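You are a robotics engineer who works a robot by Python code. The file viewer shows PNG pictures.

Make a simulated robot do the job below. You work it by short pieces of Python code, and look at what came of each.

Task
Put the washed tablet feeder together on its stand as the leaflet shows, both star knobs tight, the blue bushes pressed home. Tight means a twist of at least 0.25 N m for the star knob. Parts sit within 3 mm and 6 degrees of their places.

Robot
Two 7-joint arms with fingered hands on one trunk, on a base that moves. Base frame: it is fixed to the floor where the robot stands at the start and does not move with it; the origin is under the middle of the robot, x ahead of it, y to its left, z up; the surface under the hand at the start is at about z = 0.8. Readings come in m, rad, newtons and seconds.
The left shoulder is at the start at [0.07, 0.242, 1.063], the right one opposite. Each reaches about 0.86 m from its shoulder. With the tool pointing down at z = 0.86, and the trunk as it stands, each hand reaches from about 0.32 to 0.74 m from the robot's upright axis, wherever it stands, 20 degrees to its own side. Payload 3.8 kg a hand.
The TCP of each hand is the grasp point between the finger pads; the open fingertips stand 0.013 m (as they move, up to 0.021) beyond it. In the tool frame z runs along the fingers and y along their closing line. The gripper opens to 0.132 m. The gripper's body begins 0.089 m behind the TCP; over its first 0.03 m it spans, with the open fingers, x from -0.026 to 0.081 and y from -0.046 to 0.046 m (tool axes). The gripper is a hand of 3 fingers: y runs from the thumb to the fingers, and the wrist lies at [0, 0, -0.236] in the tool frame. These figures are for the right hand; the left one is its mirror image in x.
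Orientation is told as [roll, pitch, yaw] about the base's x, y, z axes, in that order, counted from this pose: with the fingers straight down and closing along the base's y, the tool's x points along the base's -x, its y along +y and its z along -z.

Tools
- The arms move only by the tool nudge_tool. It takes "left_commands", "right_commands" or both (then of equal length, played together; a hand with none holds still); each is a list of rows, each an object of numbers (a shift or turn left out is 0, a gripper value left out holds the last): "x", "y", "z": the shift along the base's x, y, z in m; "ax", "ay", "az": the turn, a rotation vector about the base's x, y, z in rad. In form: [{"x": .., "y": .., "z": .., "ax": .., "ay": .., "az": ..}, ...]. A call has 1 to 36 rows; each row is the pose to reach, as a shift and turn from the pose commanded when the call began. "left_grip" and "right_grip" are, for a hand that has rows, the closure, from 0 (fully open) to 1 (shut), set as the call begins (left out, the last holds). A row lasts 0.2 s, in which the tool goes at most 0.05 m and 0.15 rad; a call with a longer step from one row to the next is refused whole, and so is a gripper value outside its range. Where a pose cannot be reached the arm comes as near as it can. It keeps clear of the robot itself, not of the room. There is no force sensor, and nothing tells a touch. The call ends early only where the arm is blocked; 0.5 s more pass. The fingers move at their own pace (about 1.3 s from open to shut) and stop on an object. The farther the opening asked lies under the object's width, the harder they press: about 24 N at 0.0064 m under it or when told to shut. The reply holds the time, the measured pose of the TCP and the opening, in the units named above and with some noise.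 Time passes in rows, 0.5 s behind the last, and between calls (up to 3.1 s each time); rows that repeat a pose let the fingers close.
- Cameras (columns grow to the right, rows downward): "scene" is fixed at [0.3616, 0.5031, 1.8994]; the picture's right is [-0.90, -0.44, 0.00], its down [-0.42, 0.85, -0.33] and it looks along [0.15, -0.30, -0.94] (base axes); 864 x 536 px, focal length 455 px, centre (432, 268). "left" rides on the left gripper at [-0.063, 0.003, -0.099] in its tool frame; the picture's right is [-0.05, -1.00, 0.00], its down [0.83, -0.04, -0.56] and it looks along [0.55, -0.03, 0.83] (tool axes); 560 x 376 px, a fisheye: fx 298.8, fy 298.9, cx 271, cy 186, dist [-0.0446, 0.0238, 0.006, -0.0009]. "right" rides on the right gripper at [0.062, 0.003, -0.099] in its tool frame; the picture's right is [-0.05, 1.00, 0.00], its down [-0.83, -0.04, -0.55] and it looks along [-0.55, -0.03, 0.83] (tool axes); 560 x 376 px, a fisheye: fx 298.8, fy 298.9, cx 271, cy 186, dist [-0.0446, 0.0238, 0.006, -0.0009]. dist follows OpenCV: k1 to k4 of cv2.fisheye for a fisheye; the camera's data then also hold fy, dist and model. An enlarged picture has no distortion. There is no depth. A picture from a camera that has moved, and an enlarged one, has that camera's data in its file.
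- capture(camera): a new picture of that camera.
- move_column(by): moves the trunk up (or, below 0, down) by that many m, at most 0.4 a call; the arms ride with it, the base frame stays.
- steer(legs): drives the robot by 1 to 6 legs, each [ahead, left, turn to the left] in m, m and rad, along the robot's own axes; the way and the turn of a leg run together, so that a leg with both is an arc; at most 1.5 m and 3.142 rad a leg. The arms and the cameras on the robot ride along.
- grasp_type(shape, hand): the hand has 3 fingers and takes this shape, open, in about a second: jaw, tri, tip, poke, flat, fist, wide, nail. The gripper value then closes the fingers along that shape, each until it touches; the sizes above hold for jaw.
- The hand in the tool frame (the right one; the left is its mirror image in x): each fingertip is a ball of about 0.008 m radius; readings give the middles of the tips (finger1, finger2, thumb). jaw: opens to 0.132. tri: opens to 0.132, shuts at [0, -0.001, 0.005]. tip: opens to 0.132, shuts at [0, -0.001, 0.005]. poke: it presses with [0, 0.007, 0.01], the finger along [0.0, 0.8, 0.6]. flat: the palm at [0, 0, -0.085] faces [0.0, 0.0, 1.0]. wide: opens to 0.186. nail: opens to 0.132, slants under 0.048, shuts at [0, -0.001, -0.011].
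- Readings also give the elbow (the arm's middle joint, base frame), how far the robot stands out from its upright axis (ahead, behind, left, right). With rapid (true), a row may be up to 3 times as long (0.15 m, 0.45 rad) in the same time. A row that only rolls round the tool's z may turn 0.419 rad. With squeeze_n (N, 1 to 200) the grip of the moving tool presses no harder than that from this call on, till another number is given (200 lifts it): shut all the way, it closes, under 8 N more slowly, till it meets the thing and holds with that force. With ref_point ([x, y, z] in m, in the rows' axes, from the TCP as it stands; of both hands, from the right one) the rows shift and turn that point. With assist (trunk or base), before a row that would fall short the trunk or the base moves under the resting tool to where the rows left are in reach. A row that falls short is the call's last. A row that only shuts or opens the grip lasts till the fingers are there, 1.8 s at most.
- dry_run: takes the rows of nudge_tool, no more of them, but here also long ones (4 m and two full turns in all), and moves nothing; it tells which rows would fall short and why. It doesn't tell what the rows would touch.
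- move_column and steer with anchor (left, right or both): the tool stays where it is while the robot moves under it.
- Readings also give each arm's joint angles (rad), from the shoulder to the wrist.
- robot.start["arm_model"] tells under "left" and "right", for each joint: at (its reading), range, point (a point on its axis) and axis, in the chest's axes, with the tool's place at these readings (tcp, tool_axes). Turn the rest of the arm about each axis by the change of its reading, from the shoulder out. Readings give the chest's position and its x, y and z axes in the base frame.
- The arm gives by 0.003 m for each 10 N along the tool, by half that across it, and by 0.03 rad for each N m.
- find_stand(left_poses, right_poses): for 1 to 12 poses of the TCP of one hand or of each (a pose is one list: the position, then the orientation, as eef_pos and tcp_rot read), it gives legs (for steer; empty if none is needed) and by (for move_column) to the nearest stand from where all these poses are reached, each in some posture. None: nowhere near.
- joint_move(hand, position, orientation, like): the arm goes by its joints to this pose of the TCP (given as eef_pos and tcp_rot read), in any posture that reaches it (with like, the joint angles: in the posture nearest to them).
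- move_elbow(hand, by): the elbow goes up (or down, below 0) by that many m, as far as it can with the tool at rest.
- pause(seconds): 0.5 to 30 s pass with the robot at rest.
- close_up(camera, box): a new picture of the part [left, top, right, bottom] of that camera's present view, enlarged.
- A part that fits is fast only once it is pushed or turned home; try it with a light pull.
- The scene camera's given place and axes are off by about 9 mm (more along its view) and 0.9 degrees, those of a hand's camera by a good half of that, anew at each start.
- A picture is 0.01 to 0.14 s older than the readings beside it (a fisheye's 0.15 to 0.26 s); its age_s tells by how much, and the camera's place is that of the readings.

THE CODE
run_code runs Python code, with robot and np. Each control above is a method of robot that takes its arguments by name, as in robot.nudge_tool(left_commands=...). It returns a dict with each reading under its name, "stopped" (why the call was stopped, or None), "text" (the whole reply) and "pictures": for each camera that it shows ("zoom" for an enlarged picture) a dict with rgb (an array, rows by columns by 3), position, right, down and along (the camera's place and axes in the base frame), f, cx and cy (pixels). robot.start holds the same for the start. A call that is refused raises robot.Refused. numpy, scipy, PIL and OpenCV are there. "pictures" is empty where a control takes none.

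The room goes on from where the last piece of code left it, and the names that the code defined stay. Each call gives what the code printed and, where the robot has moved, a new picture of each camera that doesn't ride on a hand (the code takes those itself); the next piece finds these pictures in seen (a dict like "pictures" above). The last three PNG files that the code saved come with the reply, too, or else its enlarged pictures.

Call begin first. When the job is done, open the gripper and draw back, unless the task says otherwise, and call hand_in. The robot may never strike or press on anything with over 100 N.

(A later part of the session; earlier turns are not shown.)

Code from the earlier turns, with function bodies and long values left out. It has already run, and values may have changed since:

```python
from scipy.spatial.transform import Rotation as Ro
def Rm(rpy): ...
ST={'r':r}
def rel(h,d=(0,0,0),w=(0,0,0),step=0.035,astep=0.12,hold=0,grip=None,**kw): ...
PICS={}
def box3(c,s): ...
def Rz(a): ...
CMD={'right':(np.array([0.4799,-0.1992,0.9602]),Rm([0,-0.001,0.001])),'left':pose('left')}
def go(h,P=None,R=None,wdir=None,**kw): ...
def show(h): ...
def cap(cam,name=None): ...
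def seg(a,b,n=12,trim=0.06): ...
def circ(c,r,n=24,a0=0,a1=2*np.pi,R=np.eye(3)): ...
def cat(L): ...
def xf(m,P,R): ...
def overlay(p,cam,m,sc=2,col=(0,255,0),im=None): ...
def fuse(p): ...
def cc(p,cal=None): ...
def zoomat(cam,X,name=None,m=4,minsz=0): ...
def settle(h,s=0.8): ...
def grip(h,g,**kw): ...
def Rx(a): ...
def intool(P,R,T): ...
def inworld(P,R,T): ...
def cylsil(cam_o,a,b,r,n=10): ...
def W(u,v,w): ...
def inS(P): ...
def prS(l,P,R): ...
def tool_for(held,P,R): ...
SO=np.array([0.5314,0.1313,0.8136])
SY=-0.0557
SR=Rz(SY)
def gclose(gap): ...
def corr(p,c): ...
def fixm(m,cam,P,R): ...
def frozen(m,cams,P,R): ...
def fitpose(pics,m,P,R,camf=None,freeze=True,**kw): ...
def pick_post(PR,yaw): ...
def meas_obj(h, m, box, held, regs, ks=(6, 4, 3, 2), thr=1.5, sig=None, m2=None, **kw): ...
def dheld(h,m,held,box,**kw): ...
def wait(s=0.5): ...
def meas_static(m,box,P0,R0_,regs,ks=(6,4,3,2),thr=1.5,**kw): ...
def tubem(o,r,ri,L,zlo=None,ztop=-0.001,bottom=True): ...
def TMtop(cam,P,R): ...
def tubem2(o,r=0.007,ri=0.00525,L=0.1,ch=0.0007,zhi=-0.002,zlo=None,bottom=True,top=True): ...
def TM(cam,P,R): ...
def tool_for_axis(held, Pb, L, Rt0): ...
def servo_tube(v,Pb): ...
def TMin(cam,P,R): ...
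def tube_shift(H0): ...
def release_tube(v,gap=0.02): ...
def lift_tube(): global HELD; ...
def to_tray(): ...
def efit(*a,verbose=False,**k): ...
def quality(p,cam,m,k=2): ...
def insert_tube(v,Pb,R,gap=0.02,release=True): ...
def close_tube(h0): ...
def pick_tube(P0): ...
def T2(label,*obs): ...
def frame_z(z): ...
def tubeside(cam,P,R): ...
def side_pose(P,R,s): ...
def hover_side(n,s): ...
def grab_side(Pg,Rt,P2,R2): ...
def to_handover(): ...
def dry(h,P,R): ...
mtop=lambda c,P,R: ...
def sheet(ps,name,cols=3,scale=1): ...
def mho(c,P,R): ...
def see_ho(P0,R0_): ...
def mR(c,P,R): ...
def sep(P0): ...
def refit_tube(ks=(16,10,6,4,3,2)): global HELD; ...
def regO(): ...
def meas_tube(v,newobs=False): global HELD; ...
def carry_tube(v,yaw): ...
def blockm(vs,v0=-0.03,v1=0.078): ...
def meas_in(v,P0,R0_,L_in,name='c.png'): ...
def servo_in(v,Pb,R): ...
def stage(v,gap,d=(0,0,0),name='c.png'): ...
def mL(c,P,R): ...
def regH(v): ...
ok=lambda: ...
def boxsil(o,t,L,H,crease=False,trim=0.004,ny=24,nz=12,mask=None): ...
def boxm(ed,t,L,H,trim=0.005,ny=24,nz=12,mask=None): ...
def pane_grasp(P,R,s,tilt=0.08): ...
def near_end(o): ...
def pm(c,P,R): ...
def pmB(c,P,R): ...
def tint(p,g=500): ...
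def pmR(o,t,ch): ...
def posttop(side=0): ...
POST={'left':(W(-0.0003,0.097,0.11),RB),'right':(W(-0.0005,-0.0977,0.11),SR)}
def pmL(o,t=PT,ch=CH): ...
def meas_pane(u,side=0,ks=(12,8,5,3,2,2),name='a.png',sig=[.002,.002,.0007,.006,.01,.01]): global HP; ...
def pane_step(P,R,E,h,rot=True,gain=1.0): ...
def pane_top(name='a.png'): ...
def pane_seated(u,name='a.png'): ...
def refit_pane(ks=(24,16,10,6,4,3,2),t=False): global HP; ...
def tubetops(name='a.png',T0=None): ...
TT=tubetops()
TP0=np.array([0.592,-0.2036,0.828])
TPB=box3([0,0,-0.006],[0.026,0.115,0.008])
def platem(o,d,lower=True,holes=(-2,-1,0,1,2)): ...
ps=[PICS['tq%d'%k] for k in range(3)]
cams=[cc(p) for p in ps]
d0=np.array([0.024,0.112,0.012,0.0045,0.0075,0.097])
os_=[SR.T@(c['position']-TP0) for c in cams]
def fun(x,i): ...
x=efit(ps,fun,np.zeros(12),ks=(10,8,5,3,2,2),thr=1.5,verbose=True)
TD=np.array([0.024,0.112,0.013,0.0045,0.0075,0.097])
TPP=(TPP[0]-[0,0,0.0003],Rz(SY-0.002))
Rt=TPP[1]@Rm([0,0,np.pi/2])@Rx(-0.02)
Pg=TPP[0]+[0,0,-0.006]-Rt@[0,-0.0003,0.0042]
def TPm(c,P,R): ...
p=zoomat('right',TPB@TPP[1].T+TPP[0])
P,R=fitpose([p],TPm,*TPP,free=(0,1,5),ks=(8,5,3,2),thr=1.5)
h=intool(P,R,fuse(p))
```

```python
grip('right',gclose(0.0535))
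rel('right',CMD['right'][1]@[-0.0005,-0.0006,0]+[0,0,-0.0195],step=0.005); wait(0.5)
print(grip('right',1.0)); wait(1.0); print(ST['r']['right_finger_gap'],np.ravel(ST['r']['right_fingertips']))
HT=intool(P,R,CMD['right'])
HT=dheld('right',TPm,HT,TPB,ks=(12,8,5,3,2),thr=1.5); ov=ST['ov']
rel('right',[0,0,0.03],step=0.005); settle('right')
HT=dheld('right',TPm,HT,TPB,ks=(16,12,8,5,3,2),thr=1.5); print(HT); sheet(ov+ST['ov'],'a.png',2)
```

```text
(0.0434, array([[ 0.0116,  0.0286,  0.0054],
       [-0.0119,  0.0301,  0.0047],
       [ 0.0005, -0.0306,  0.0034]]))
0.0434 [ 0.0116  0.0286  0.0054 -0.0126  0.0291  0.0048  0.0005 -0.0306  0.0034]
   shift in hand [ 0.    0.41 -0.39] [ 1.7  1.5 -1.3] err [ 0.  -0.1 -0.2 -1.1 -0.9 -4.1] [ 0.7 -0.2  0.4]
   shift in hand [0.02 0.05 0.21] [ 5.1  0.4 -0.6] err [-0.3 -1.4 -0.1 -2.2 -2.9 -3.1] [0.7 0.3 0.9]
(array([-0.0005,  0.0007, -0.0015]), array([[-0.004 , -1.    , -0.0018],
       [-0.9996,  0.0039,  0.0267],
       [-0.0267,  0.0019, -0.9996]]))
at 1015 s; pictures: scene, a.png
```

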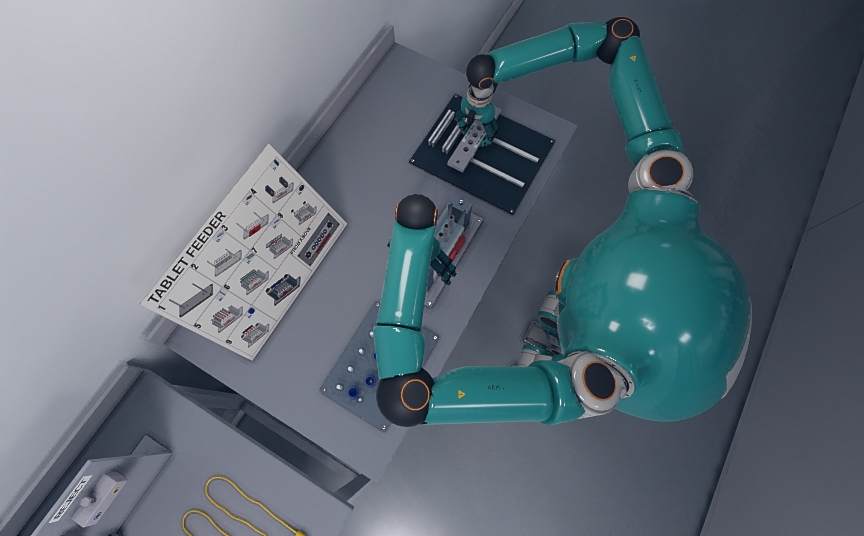

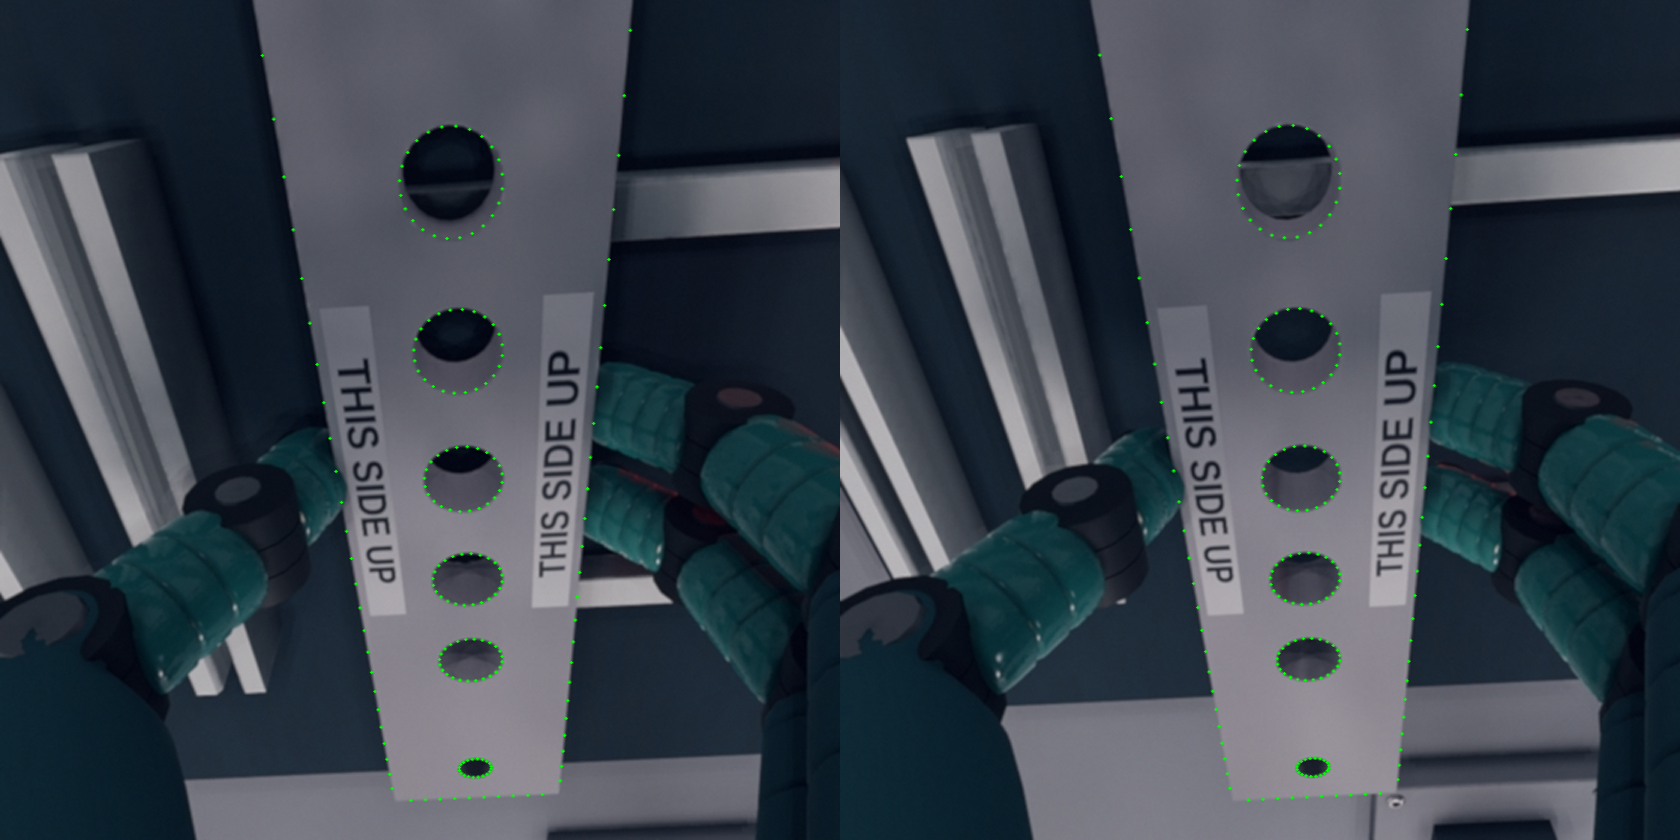

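```python
go('left',W(0,0.115,0.15),SR@Rz(np.pi/2)@Rm([0,0.08,0]),step=0.01); settle('left'); show('left'); print(CMD['left'][1][:,2])
q=zoomat('left',box3(W(0,0,0.12),[0.03,0.115,0.02])); q2=zoomat('left',box3(W(0,0.095,0.122),[0.028,0.017,0.016])); q2['_f']=fuse(q)
def toS(m,P,R): return xf(xf(m,P,R),-SR.T@SO,SR.T)
RG=cat([toS(posttop(),*POST['left']),toS(posttop(),*POST['right'])]+[circ(inS(t)*[1,1,0]+[0,0,0.116],0.00525,20) for t in TT])
Pb,Rb=fitpose([q,q2],RG,SO,SR,ks=(8,5,3,2),thr=1.5); print((Pb-SO)*1000,Ro.from_matrix(Rb@SR.T).as_rotvec()*1000); ov=ST['ov']
CL=(SR@Rb.T,SO-SR@Rb.T@Pb); FL=fuse(q)
def rodm(c,P,R):
    o=c['position']-P; return cat([cylsil(o,[0,0,-0.026],[0,0,-0.018],0.004,8),cylsil(o,[0,0,-0.015],[0,0,-0.003],0.004,8)])
for sg,p in((1,q2),(-1,zoomat('left',box3(W(0,-0.097,0.124),[0.012,0.012,0.016])))):
    p['_f']=FL; c=corr(p,CL); P,_=fitpose([p],rodm,W(0,sg*0.097,0.1377),np.eye(3),free=(0,),camf=lambda p:c,ks=(8,5,3,2),thr=1.5); print(inS(P)*1000)
    ov.append(overlay(p,c,circ(W(-0.0004,sg*0.097,0.1377),0.003,16),sc=1.5,im=ST['ov'][0],col=(255,0,0)))
sheet(ov,'a.png',2)
```

```text
left cmd [0.5378 0.2461 0.9636] [0.    0.08  1.515] err [-0.1 -0.6 -0.8  2.1  0.9  0.8] gap 0.1314 q [ 2.21  1.2  -1.4   1.89 -1.21  1.51  1.12] t 1017.0
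[-0.0044 -0.0798 -0.9968]
[ 0.9318  0.326  -0.2956] [ 0.7402 -1.1083 -0.7172]
[ -0.4282  96.9761 137.7   ]
[ -0.4854 -97.0271 137.7   ]
at 1017 s; pictures: scene, a.png
```

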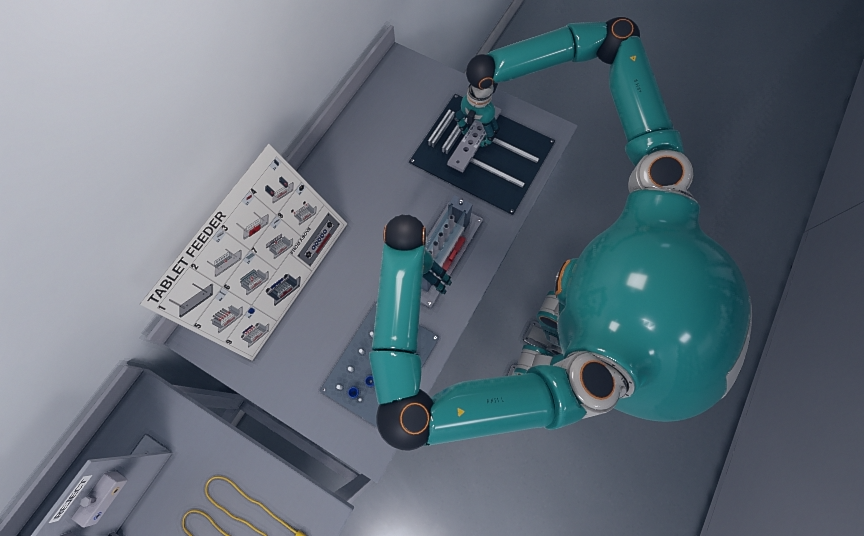

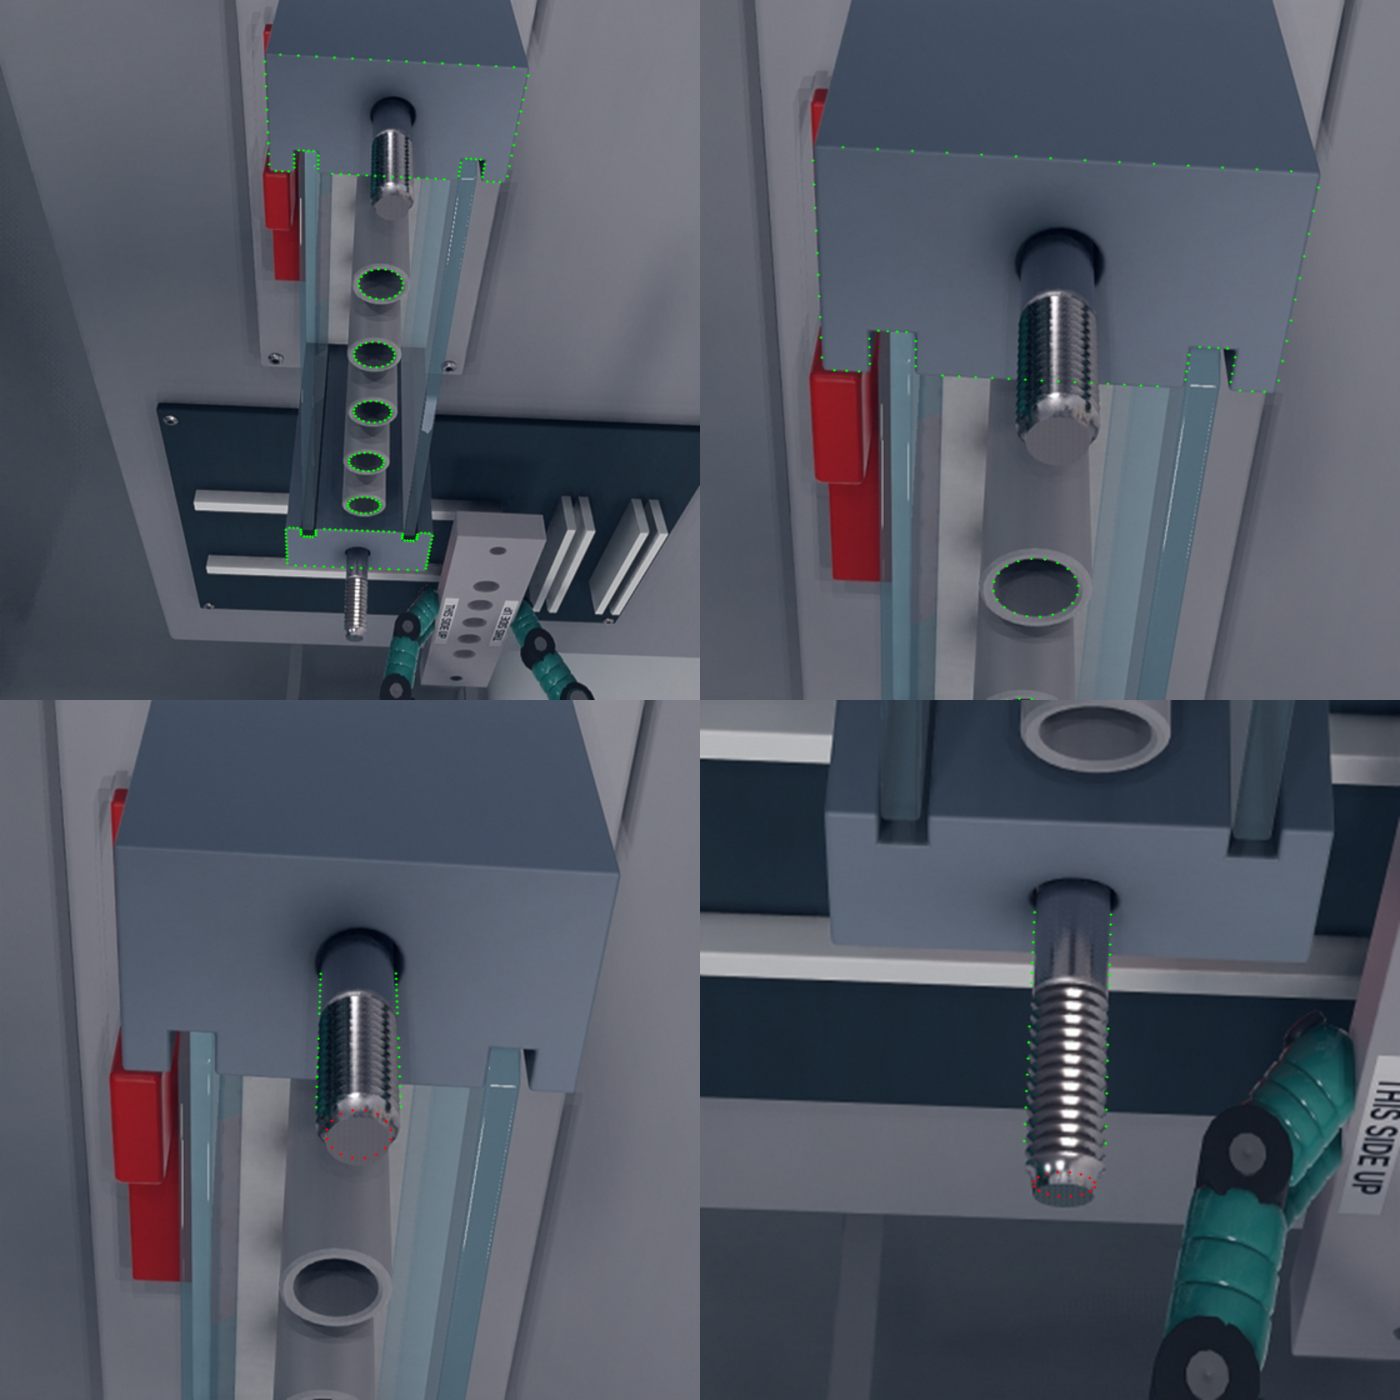

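```python
go('right',CMD['right'][0]*[1,1,0]+[0,0,0.995],step=0.02)
go('right',*tool_for(HT,W(-0.00045,0,0.18),SR),step=0.025); go('right',*tool_for(HT,W(-0.00045,0,0.157),SR),step=0.008); settle('right'); show('right')
def meas_plate(name='a.png',ks=(10,6,4,3,2)):
    global HT
    HT=dheld('right',TPm,HT,TPB,ks=(6,4,3,2),thr=1.5); ov=ST['ov']
    q=zoomat('left',box3(W(0,0.105,0.09),[0.03,0.01,0.03])); q['_f']=FL
    Pw,Rw=inworld(*HT,fuse(cap('right'))); pts=TPB@Rw.T+Pw
    a=zoomat('left',pts); a['_f']=FL; a2=zoomat('left',box3([0,0.08,-0.006],[0.026,0.034,0.008])@Rw.T+Pw); a2['_f']=FL
    P,R=fitpose([a,a2],TPm,Pw,Rw,ks=ks,camf=lambda p:corr(p,CL),thr=1.5); ov=ST['ov']+ov
    for nm,(P_,R_) in(('kin ',(Pw,Rw)),('left',(P,R))):
        print(nm,'+v hole',((inS(P_+R_@[0,0.097,-TD[2]])-[-0.00045,0.097,0])*1000).round(2),'-v hole',((inS(P_+R_@[0,-0.097,-TD[2]])-[-0.00045,-0.097,0])*1000).round(2),'rot',(Ro.from_matrix(SR.T@R_).as_rotvec()*1000).round(1))
    b=zoomat('right',box3(W(0,-0.052,0.13),[0.012,0.012,0.015])); ov.append(overlay(b,cc(b),cat([circ(Pw+Rw@[0,-0.052,0],0.0075,30),circ(TT[0]*[1,1,0]+[0,0,SO[2]+0.116],0.00525,24)]),sc=1.5))
    sheet(ov,name,2); return P,R,Pw,Rw
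P,R,Pw,Rw=meas_plate()
```

```text
right cmd [0.5316 0.1308 0.9691] [ 0.027 -0.002  1.511] err [ 1.1 -0.8  1.1  2.2  0.1  2.9] gap 0.0433 q [ 2.31  0.71 -1.4   1.59  1.93 -1.58 -1.7 ] t 1023.9
   shift in hand [-0.02 -0.03  0.09] [2.3 0.1 0.3] err [ 1.1 -0.8  1.1  2.2  0.1  2.9] [ 0.1 -0.6  1.8]
kin  +v hole [ -0.    -0.14 144.91] -v hole [  0.17  -0.14 144.29] rot [ 3.2 -4.1  0.9]
left +v hole [  0.    -0.93 144.19] -v hole [  0.35  -0.93 143.54] rot [3.4 1.5 1.8]
at 1024 s; pictures: scene, a.png
```

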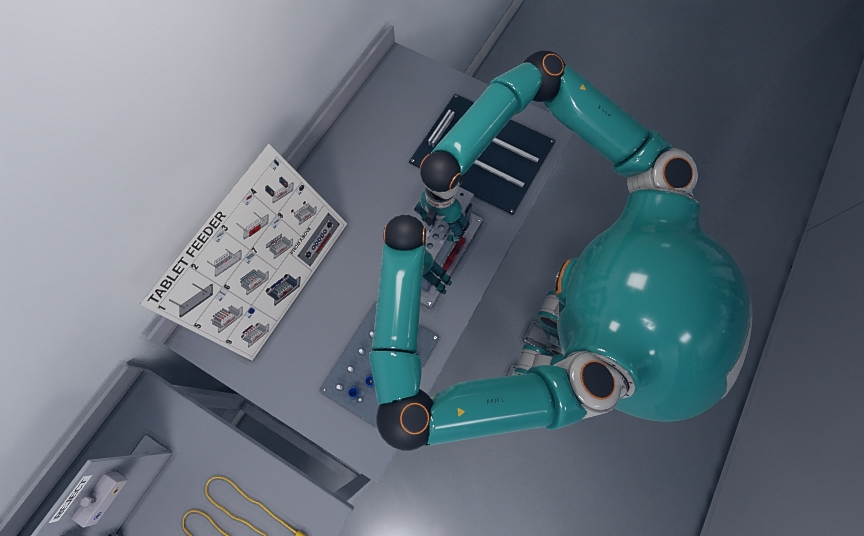

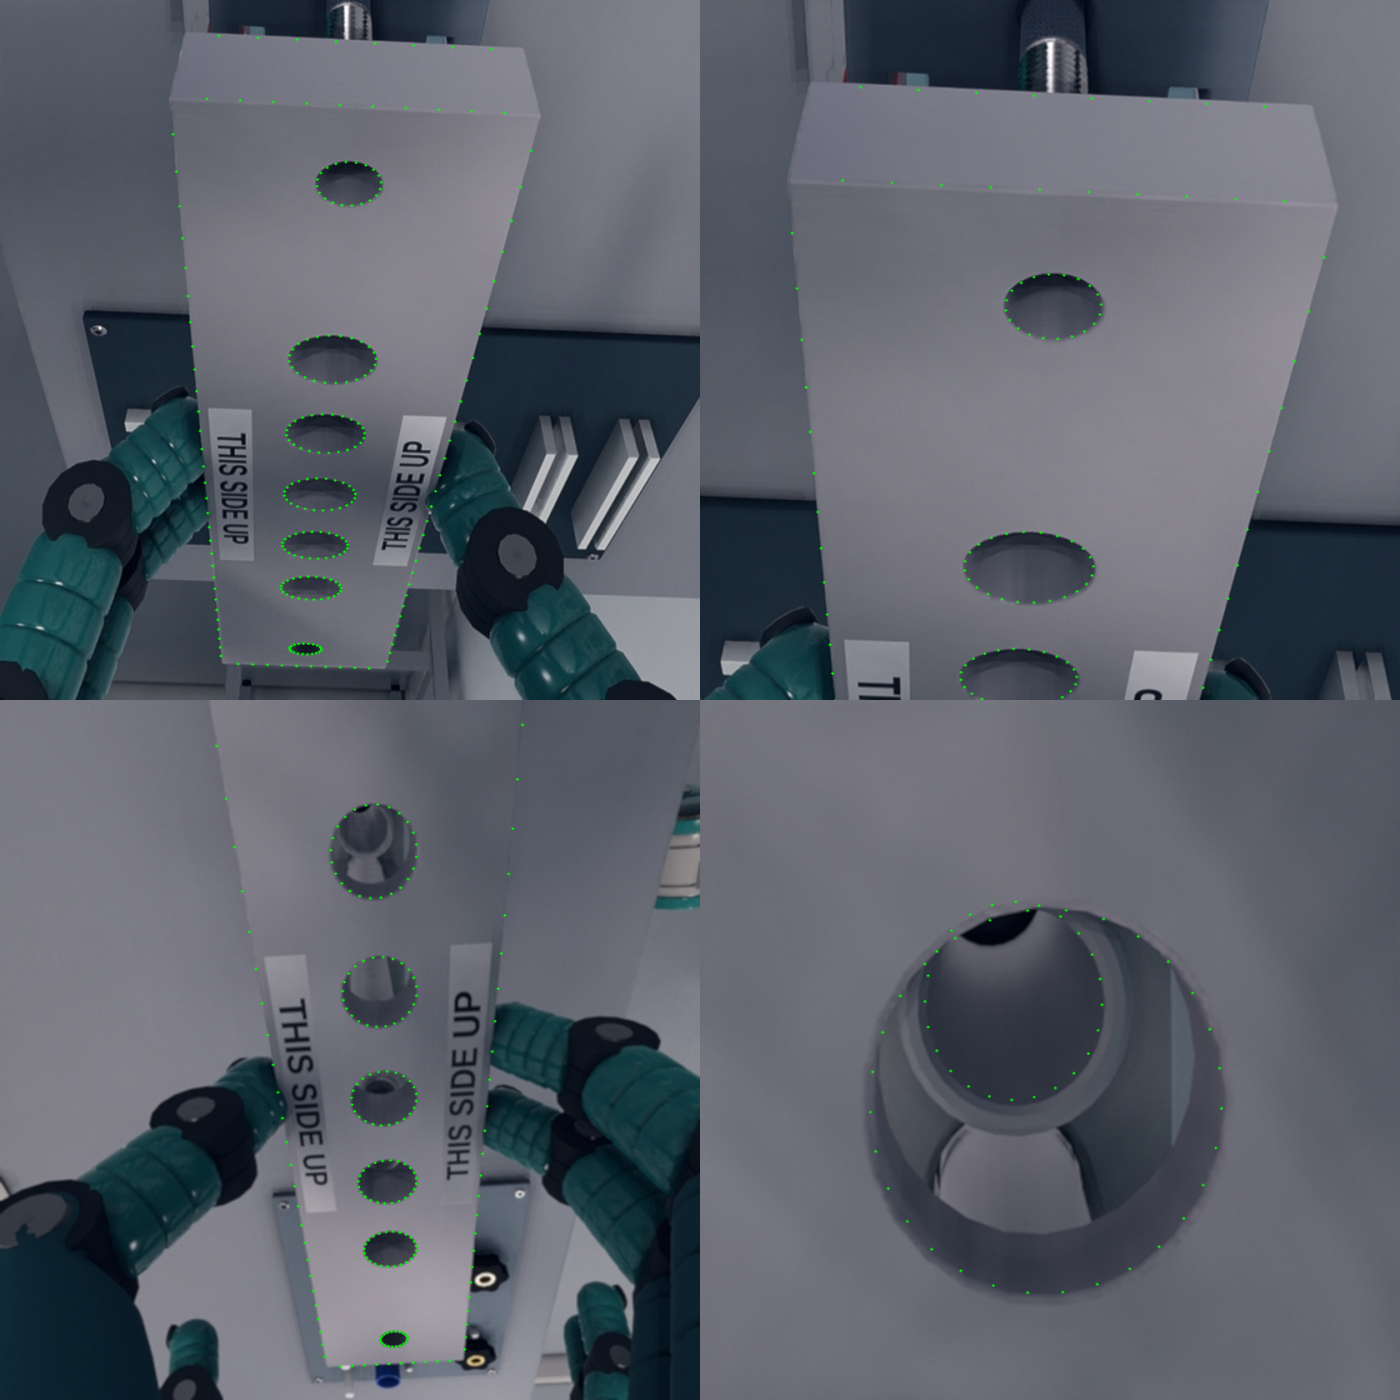

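```python
rel('right',SR@[-0.0001,0.0005,-0.0042],step=0.002); wait(0.6); P,R,Pw,Rw=meas_plate()
e=(inS(P+R@[0,0,-TD[2]])+inS(Pw+Rw@[0,0,-TD[2]]))/2-[-0.00045,0,0]; print(e*1000); assert np.linalg.norm(e[:2])<0.0007
rel('right',SR@np.r_[-e[:2]*0.6,-0.006],step=0.002); wait(0.6); P,R,Pw,Rw=meas_plate('b.png')
```

```text
shift in hand [ 0.01 -0.01 -0.02] [-2.1  0.4 -0.2] err [0.9 0.5 0.1 2.2 0.1 2.9] [0.3 0.2 1.6]
kin  +v hole [ -0.18   0.66 140.47] -v hole [  0.1    0.66 139.88] rot [ 3.  -1.2  1.5]
left +v hole [  0.11   0.1  140.1 ] -v hole [  0.49   0.1  139.38] rot [3.7 1.4 1.9]
[  0.1291   0.3791 139.9543]
   shift in hand [-0.03 -0.01  0.05] [-1.8 -0.4  0. ] err [-0.2  0.1 -0.1  2.2  0.1  2.9] [ 1.  -0.9  1.2]
kin  +v hole [ -0.48  -0.32 134.39] -v hole [ -0.18  -0.32 133.8 ] rot [3.  0.5 1.5]
left +v hole [ -0.2   -0.5  133.95] -v hole [  0.2   -0.5  133.33] rot [ 3.2 -0.2  2.1]
at 1027 s; pictures: scene, a.png, b.png
```

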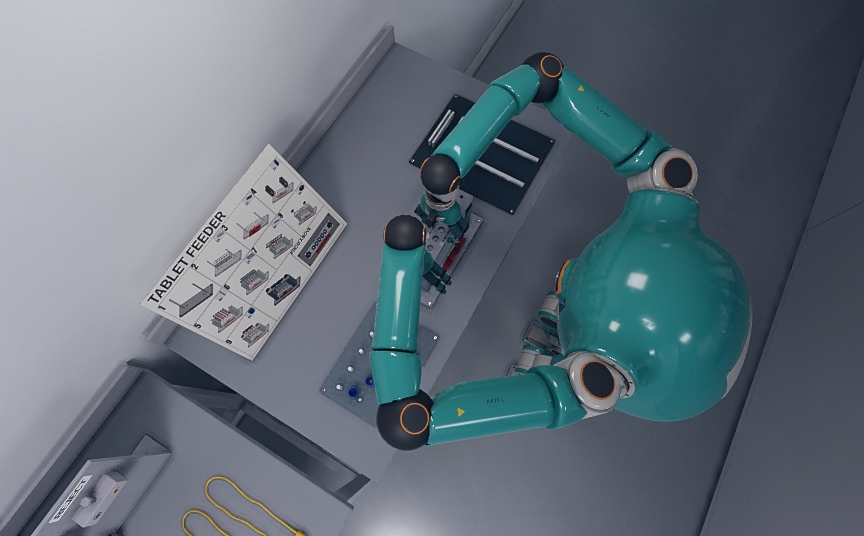

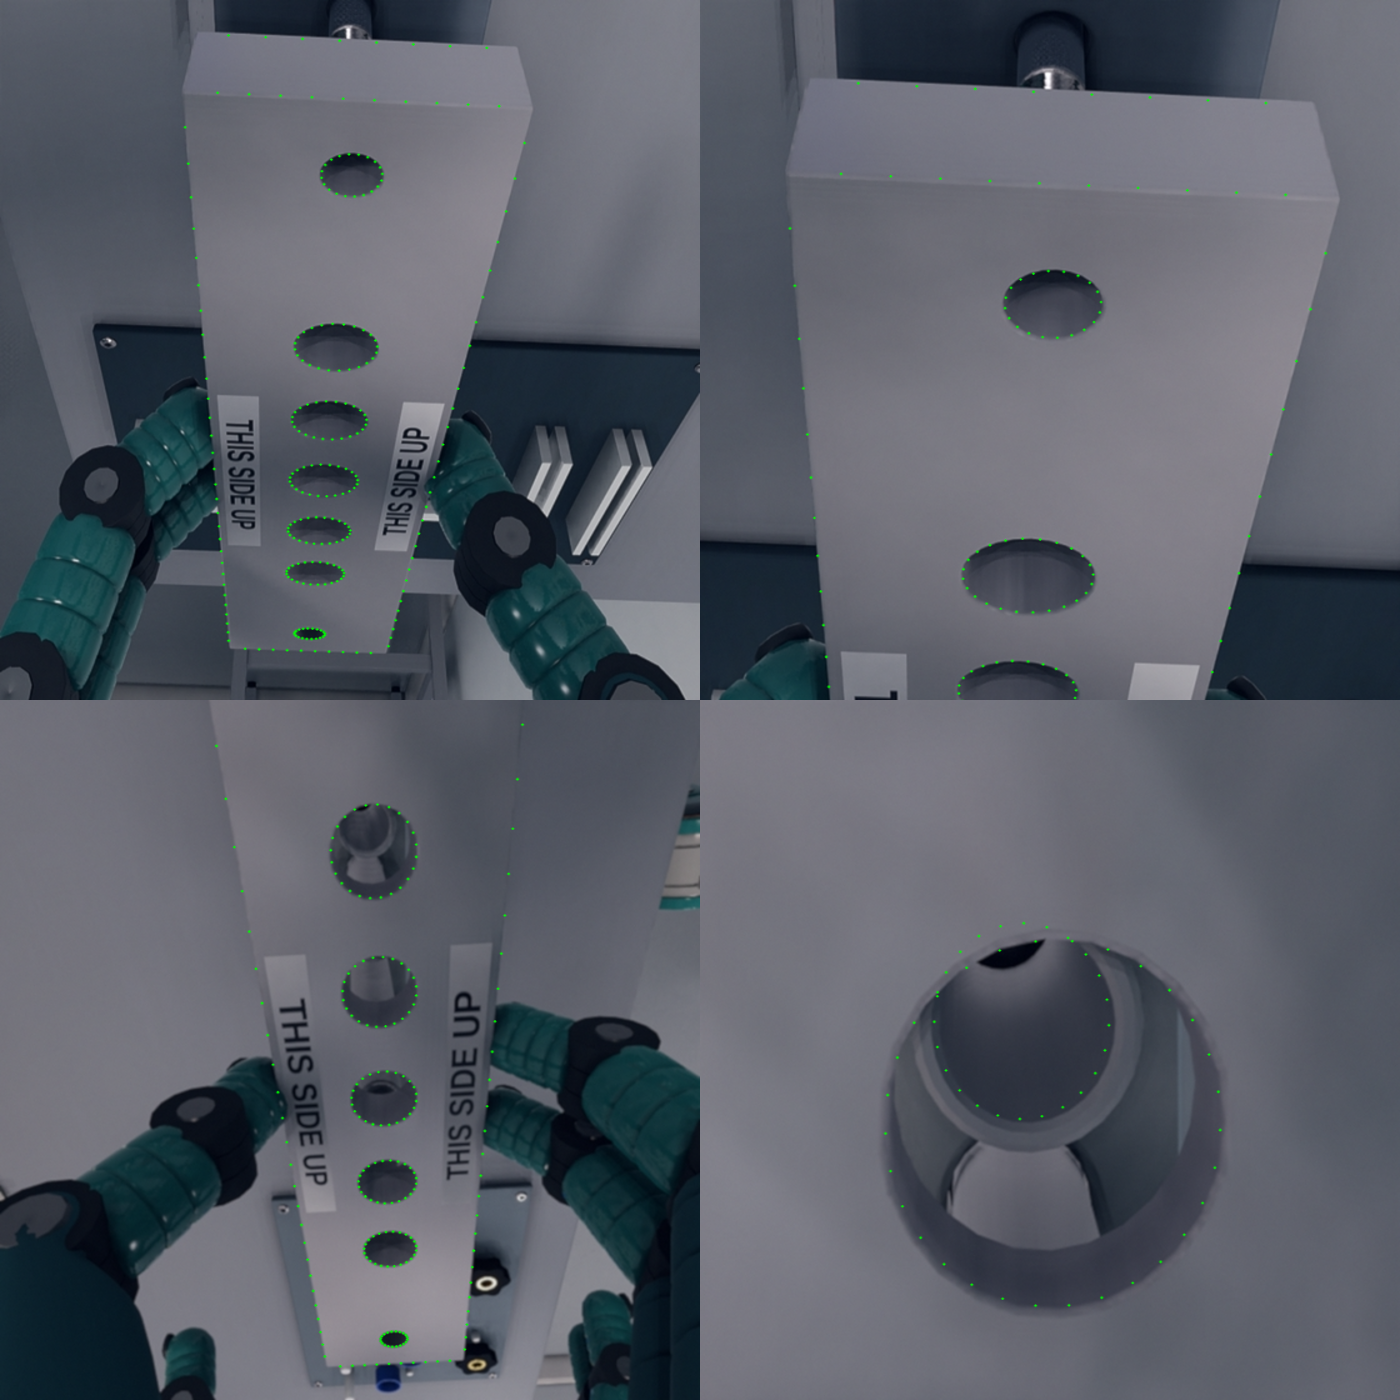

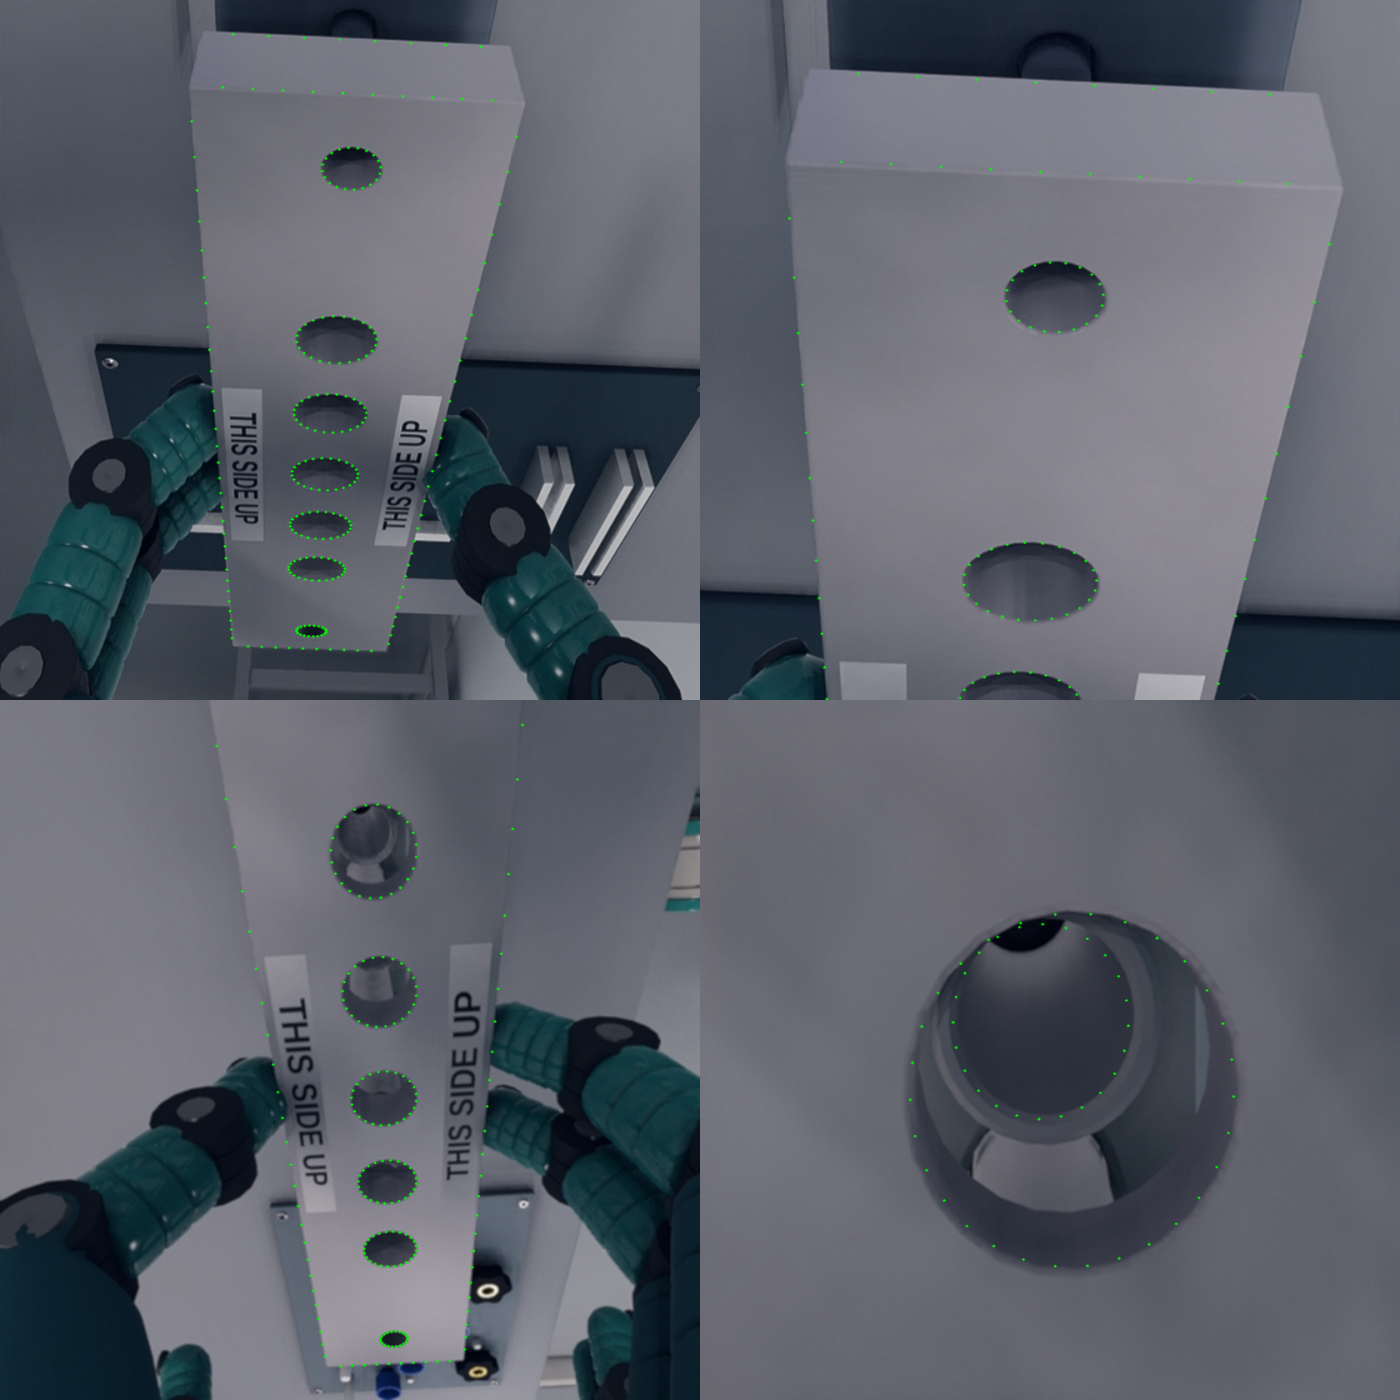

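```python
rel('right',SR@[0.0003,0.0005,-0.015],step=0.003); wait(0.6); P,R,Pw,Rw=meas_plate()
e=(inS(P+R@[0,0,-TD[2]])+inS(Pw+Rw@[0,0,-TD[2]]))/2-[-0.0002,0.0001,0]; print(e*1000); assert np.linalg.norm(e[:2])<0.0008 and e[2]<0.120
rel('right',SR@np.r_[-e[:2]*0.7,0.1135-e[2]],step=0.0015); wait(0.6); P,R,Pw,Rw=meas_plate('b.png')
```

```text
shift in hand [-0.01 -0.01  0.04] [-1.   3.6  1.5] err [1.2 1.1 0.5 2.2 0.1 2.9] [ 0.5 -0.7 -0.1]
kin  +v hole [  0.24   0.77 118.55] -v hole [  0.27   0.77 118.85] rot [-1.5  2.1  0.1]
left +v hole [  0.41   0.31 118.56] -v hole [  0.42   0.31 118.48] rot [0.4 0.6 0. ]
[  0.0851   0.4407 118.6106]
   shift in hand [0.   0.   0.01] [ 4.6 -3.4 -1.5] err [-0.6  0.1  1.8  2.2  0.1  2.9] [ 0.4 -0.2  0. ]
kin  +v hole [  0.05   0.2  114.26] -v hole [  0.22   0.2  113.68] rot [ 3.  -2.7  0.9]
left +v hole [ -0.23   0.17 114.04] -v hole [  0.15   0.18 113.23] rot [4.2 3.  1.9]
at 1031 s; pictures: scene, a.png, b.png
```

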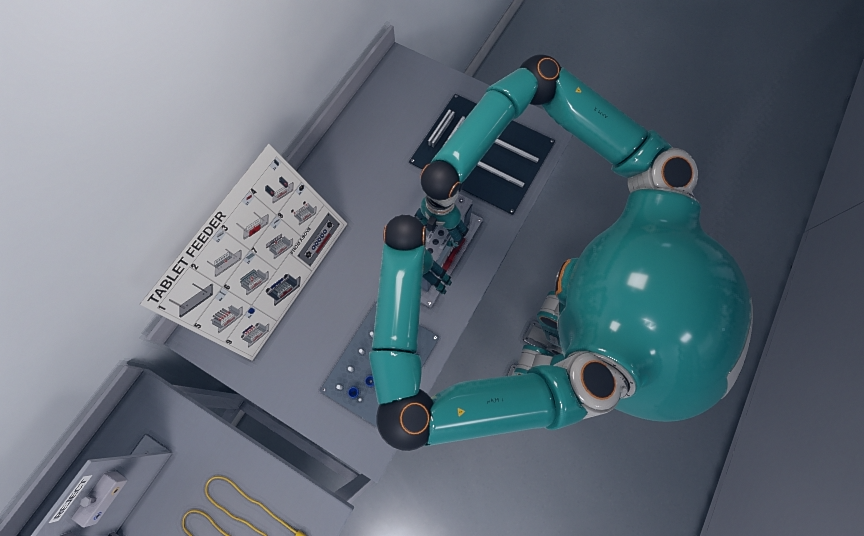

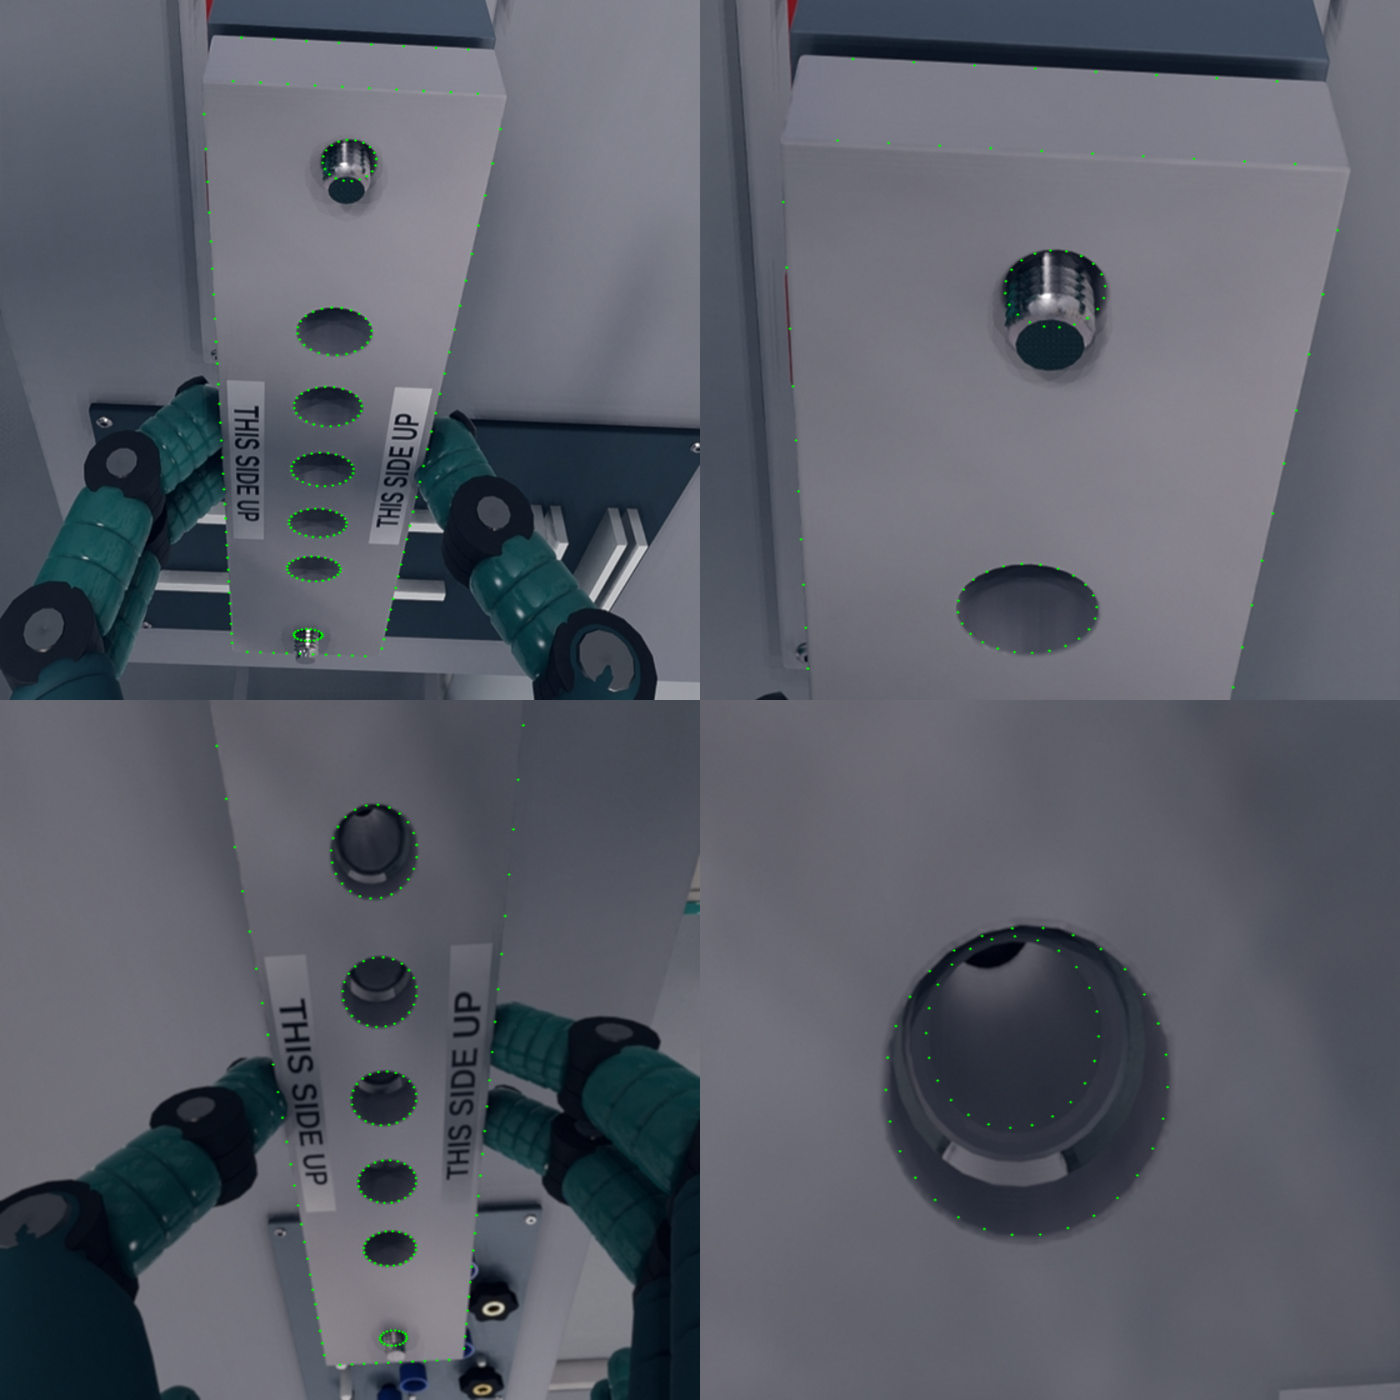

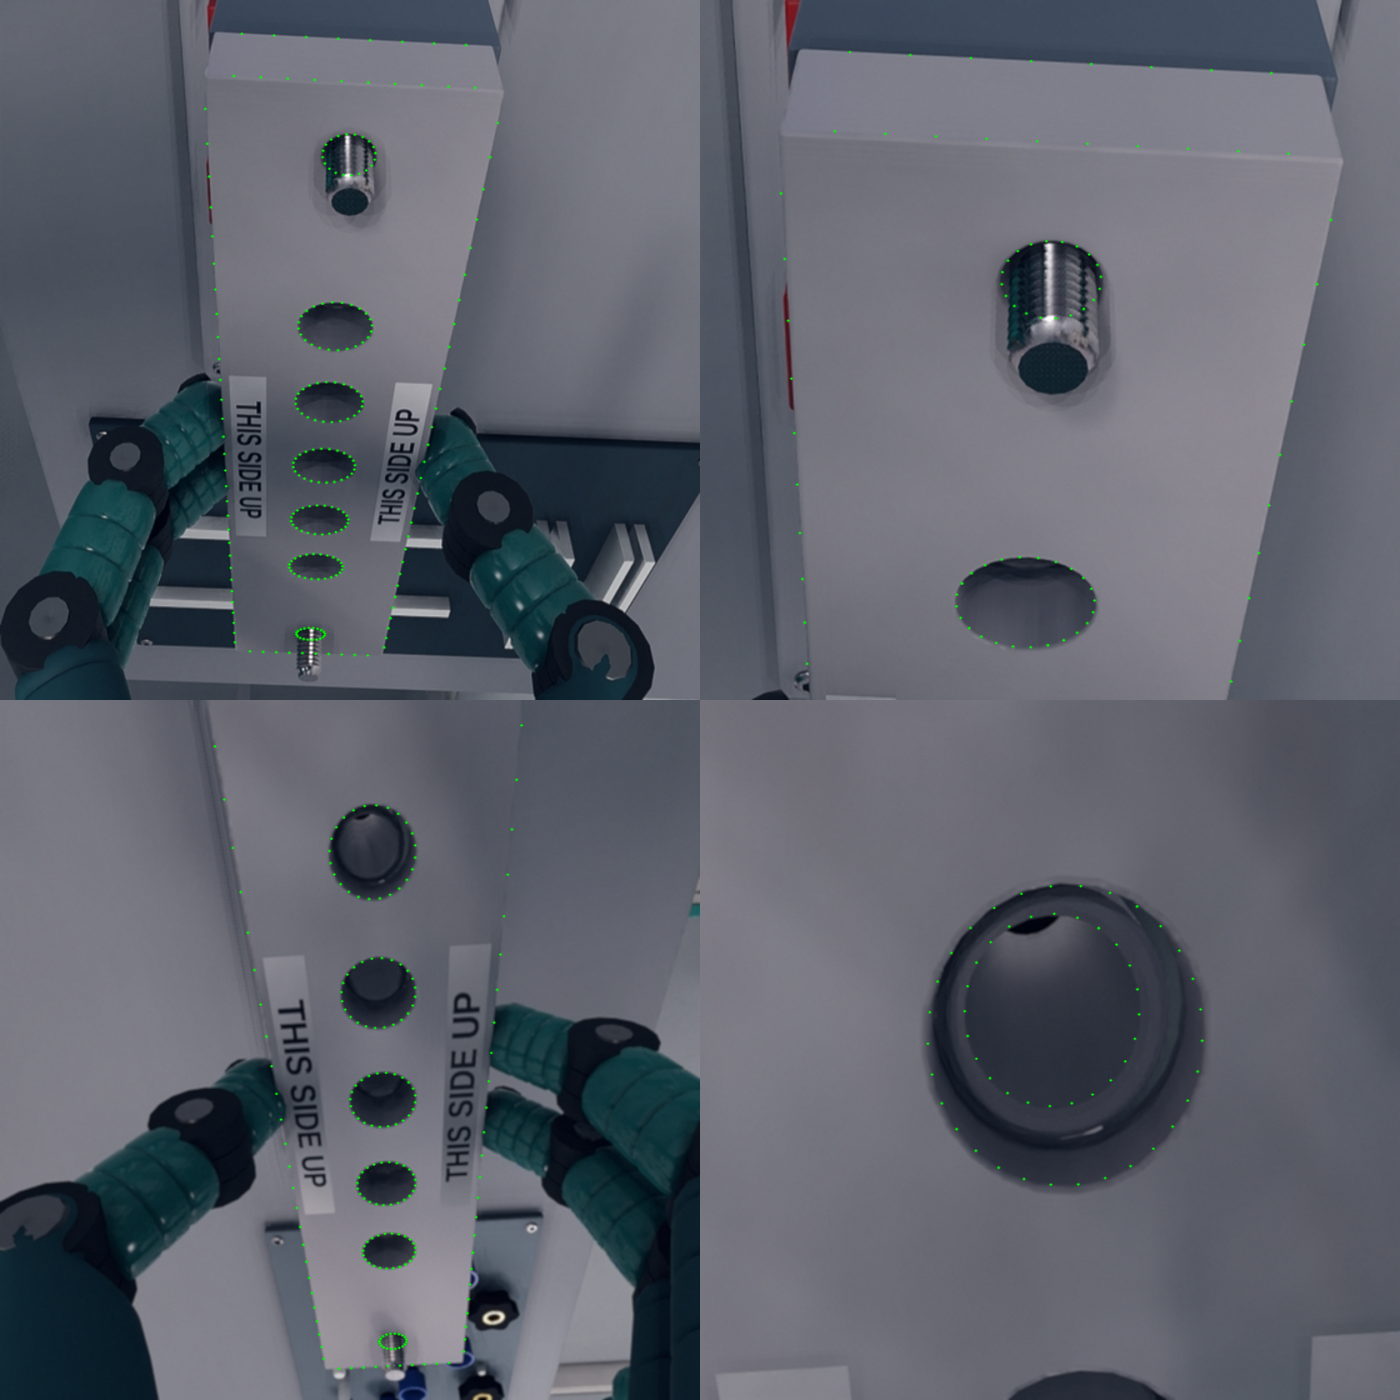

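```python
rel('right',[0,0,-0.004],step=0.0015); wait(0.6); P,R,Pw,Rw=meas_plate()
print(grip('right',gclose(0.075))); wait(0.8); print(np.ravel(ST['r']['right_fingertips']))
assert ST['r']['right_fingertips'][0][1]>0.04
rel('right',[0,0,0.04],step=0.01); wait(0.6)
a=zoomat('left',TPB@R.T+P); a['_f']=FL; b=zoomat('right',TPB@R.T+P)
P,R=fitpose([a,b],TPm,P,R,ks=(8,5,3,2),camf=lambda p:corr(p,CL) if p['hand']=='left' else cc(p),thr=1.5); prS('plate',P,R) if 0 else print(inS(P)*1000,Ro.from_matrix(SR.T@R).as_rotvec()*1000); sheet(ST['ov'],'b.png',2); PLT=(P,R)
```

```text
shift in hand [-0.04  0.01 -0.28] [-2.9  5.6  0.1] err [-0.6 -1.2  2.2  4.  -3.   1.9] [ 0.2 -1.5  1.2]
kin  +v hole [ -0.68  -0.5  111.49] -v hole [ -0.39  -0.5  111.99] rot [-2.6 -1.7  1.5]
left +v hole [ -0.47  -0.02 111.15] -v hole [ -0.08  -0.02 111.24] rot [-0.4  1.1  2. ]
(0.0736, array([[ 0.0113,  0.0444,  0.0046],
       [-0.0118,  0.0452,  0.0055],
       [-0.0004, -0.0464,  0.0037]]))
[ 0.0113  0.0444  0.0046 -0.0118  0.0452  0.0055 -0.0004 -0.0464  0.0037]
[ -0.7804  -0.0578 124.0012] [-1.3018 -1.9296  1.6313]
at 1036 s; pictures: scene, a.png, b.png
```

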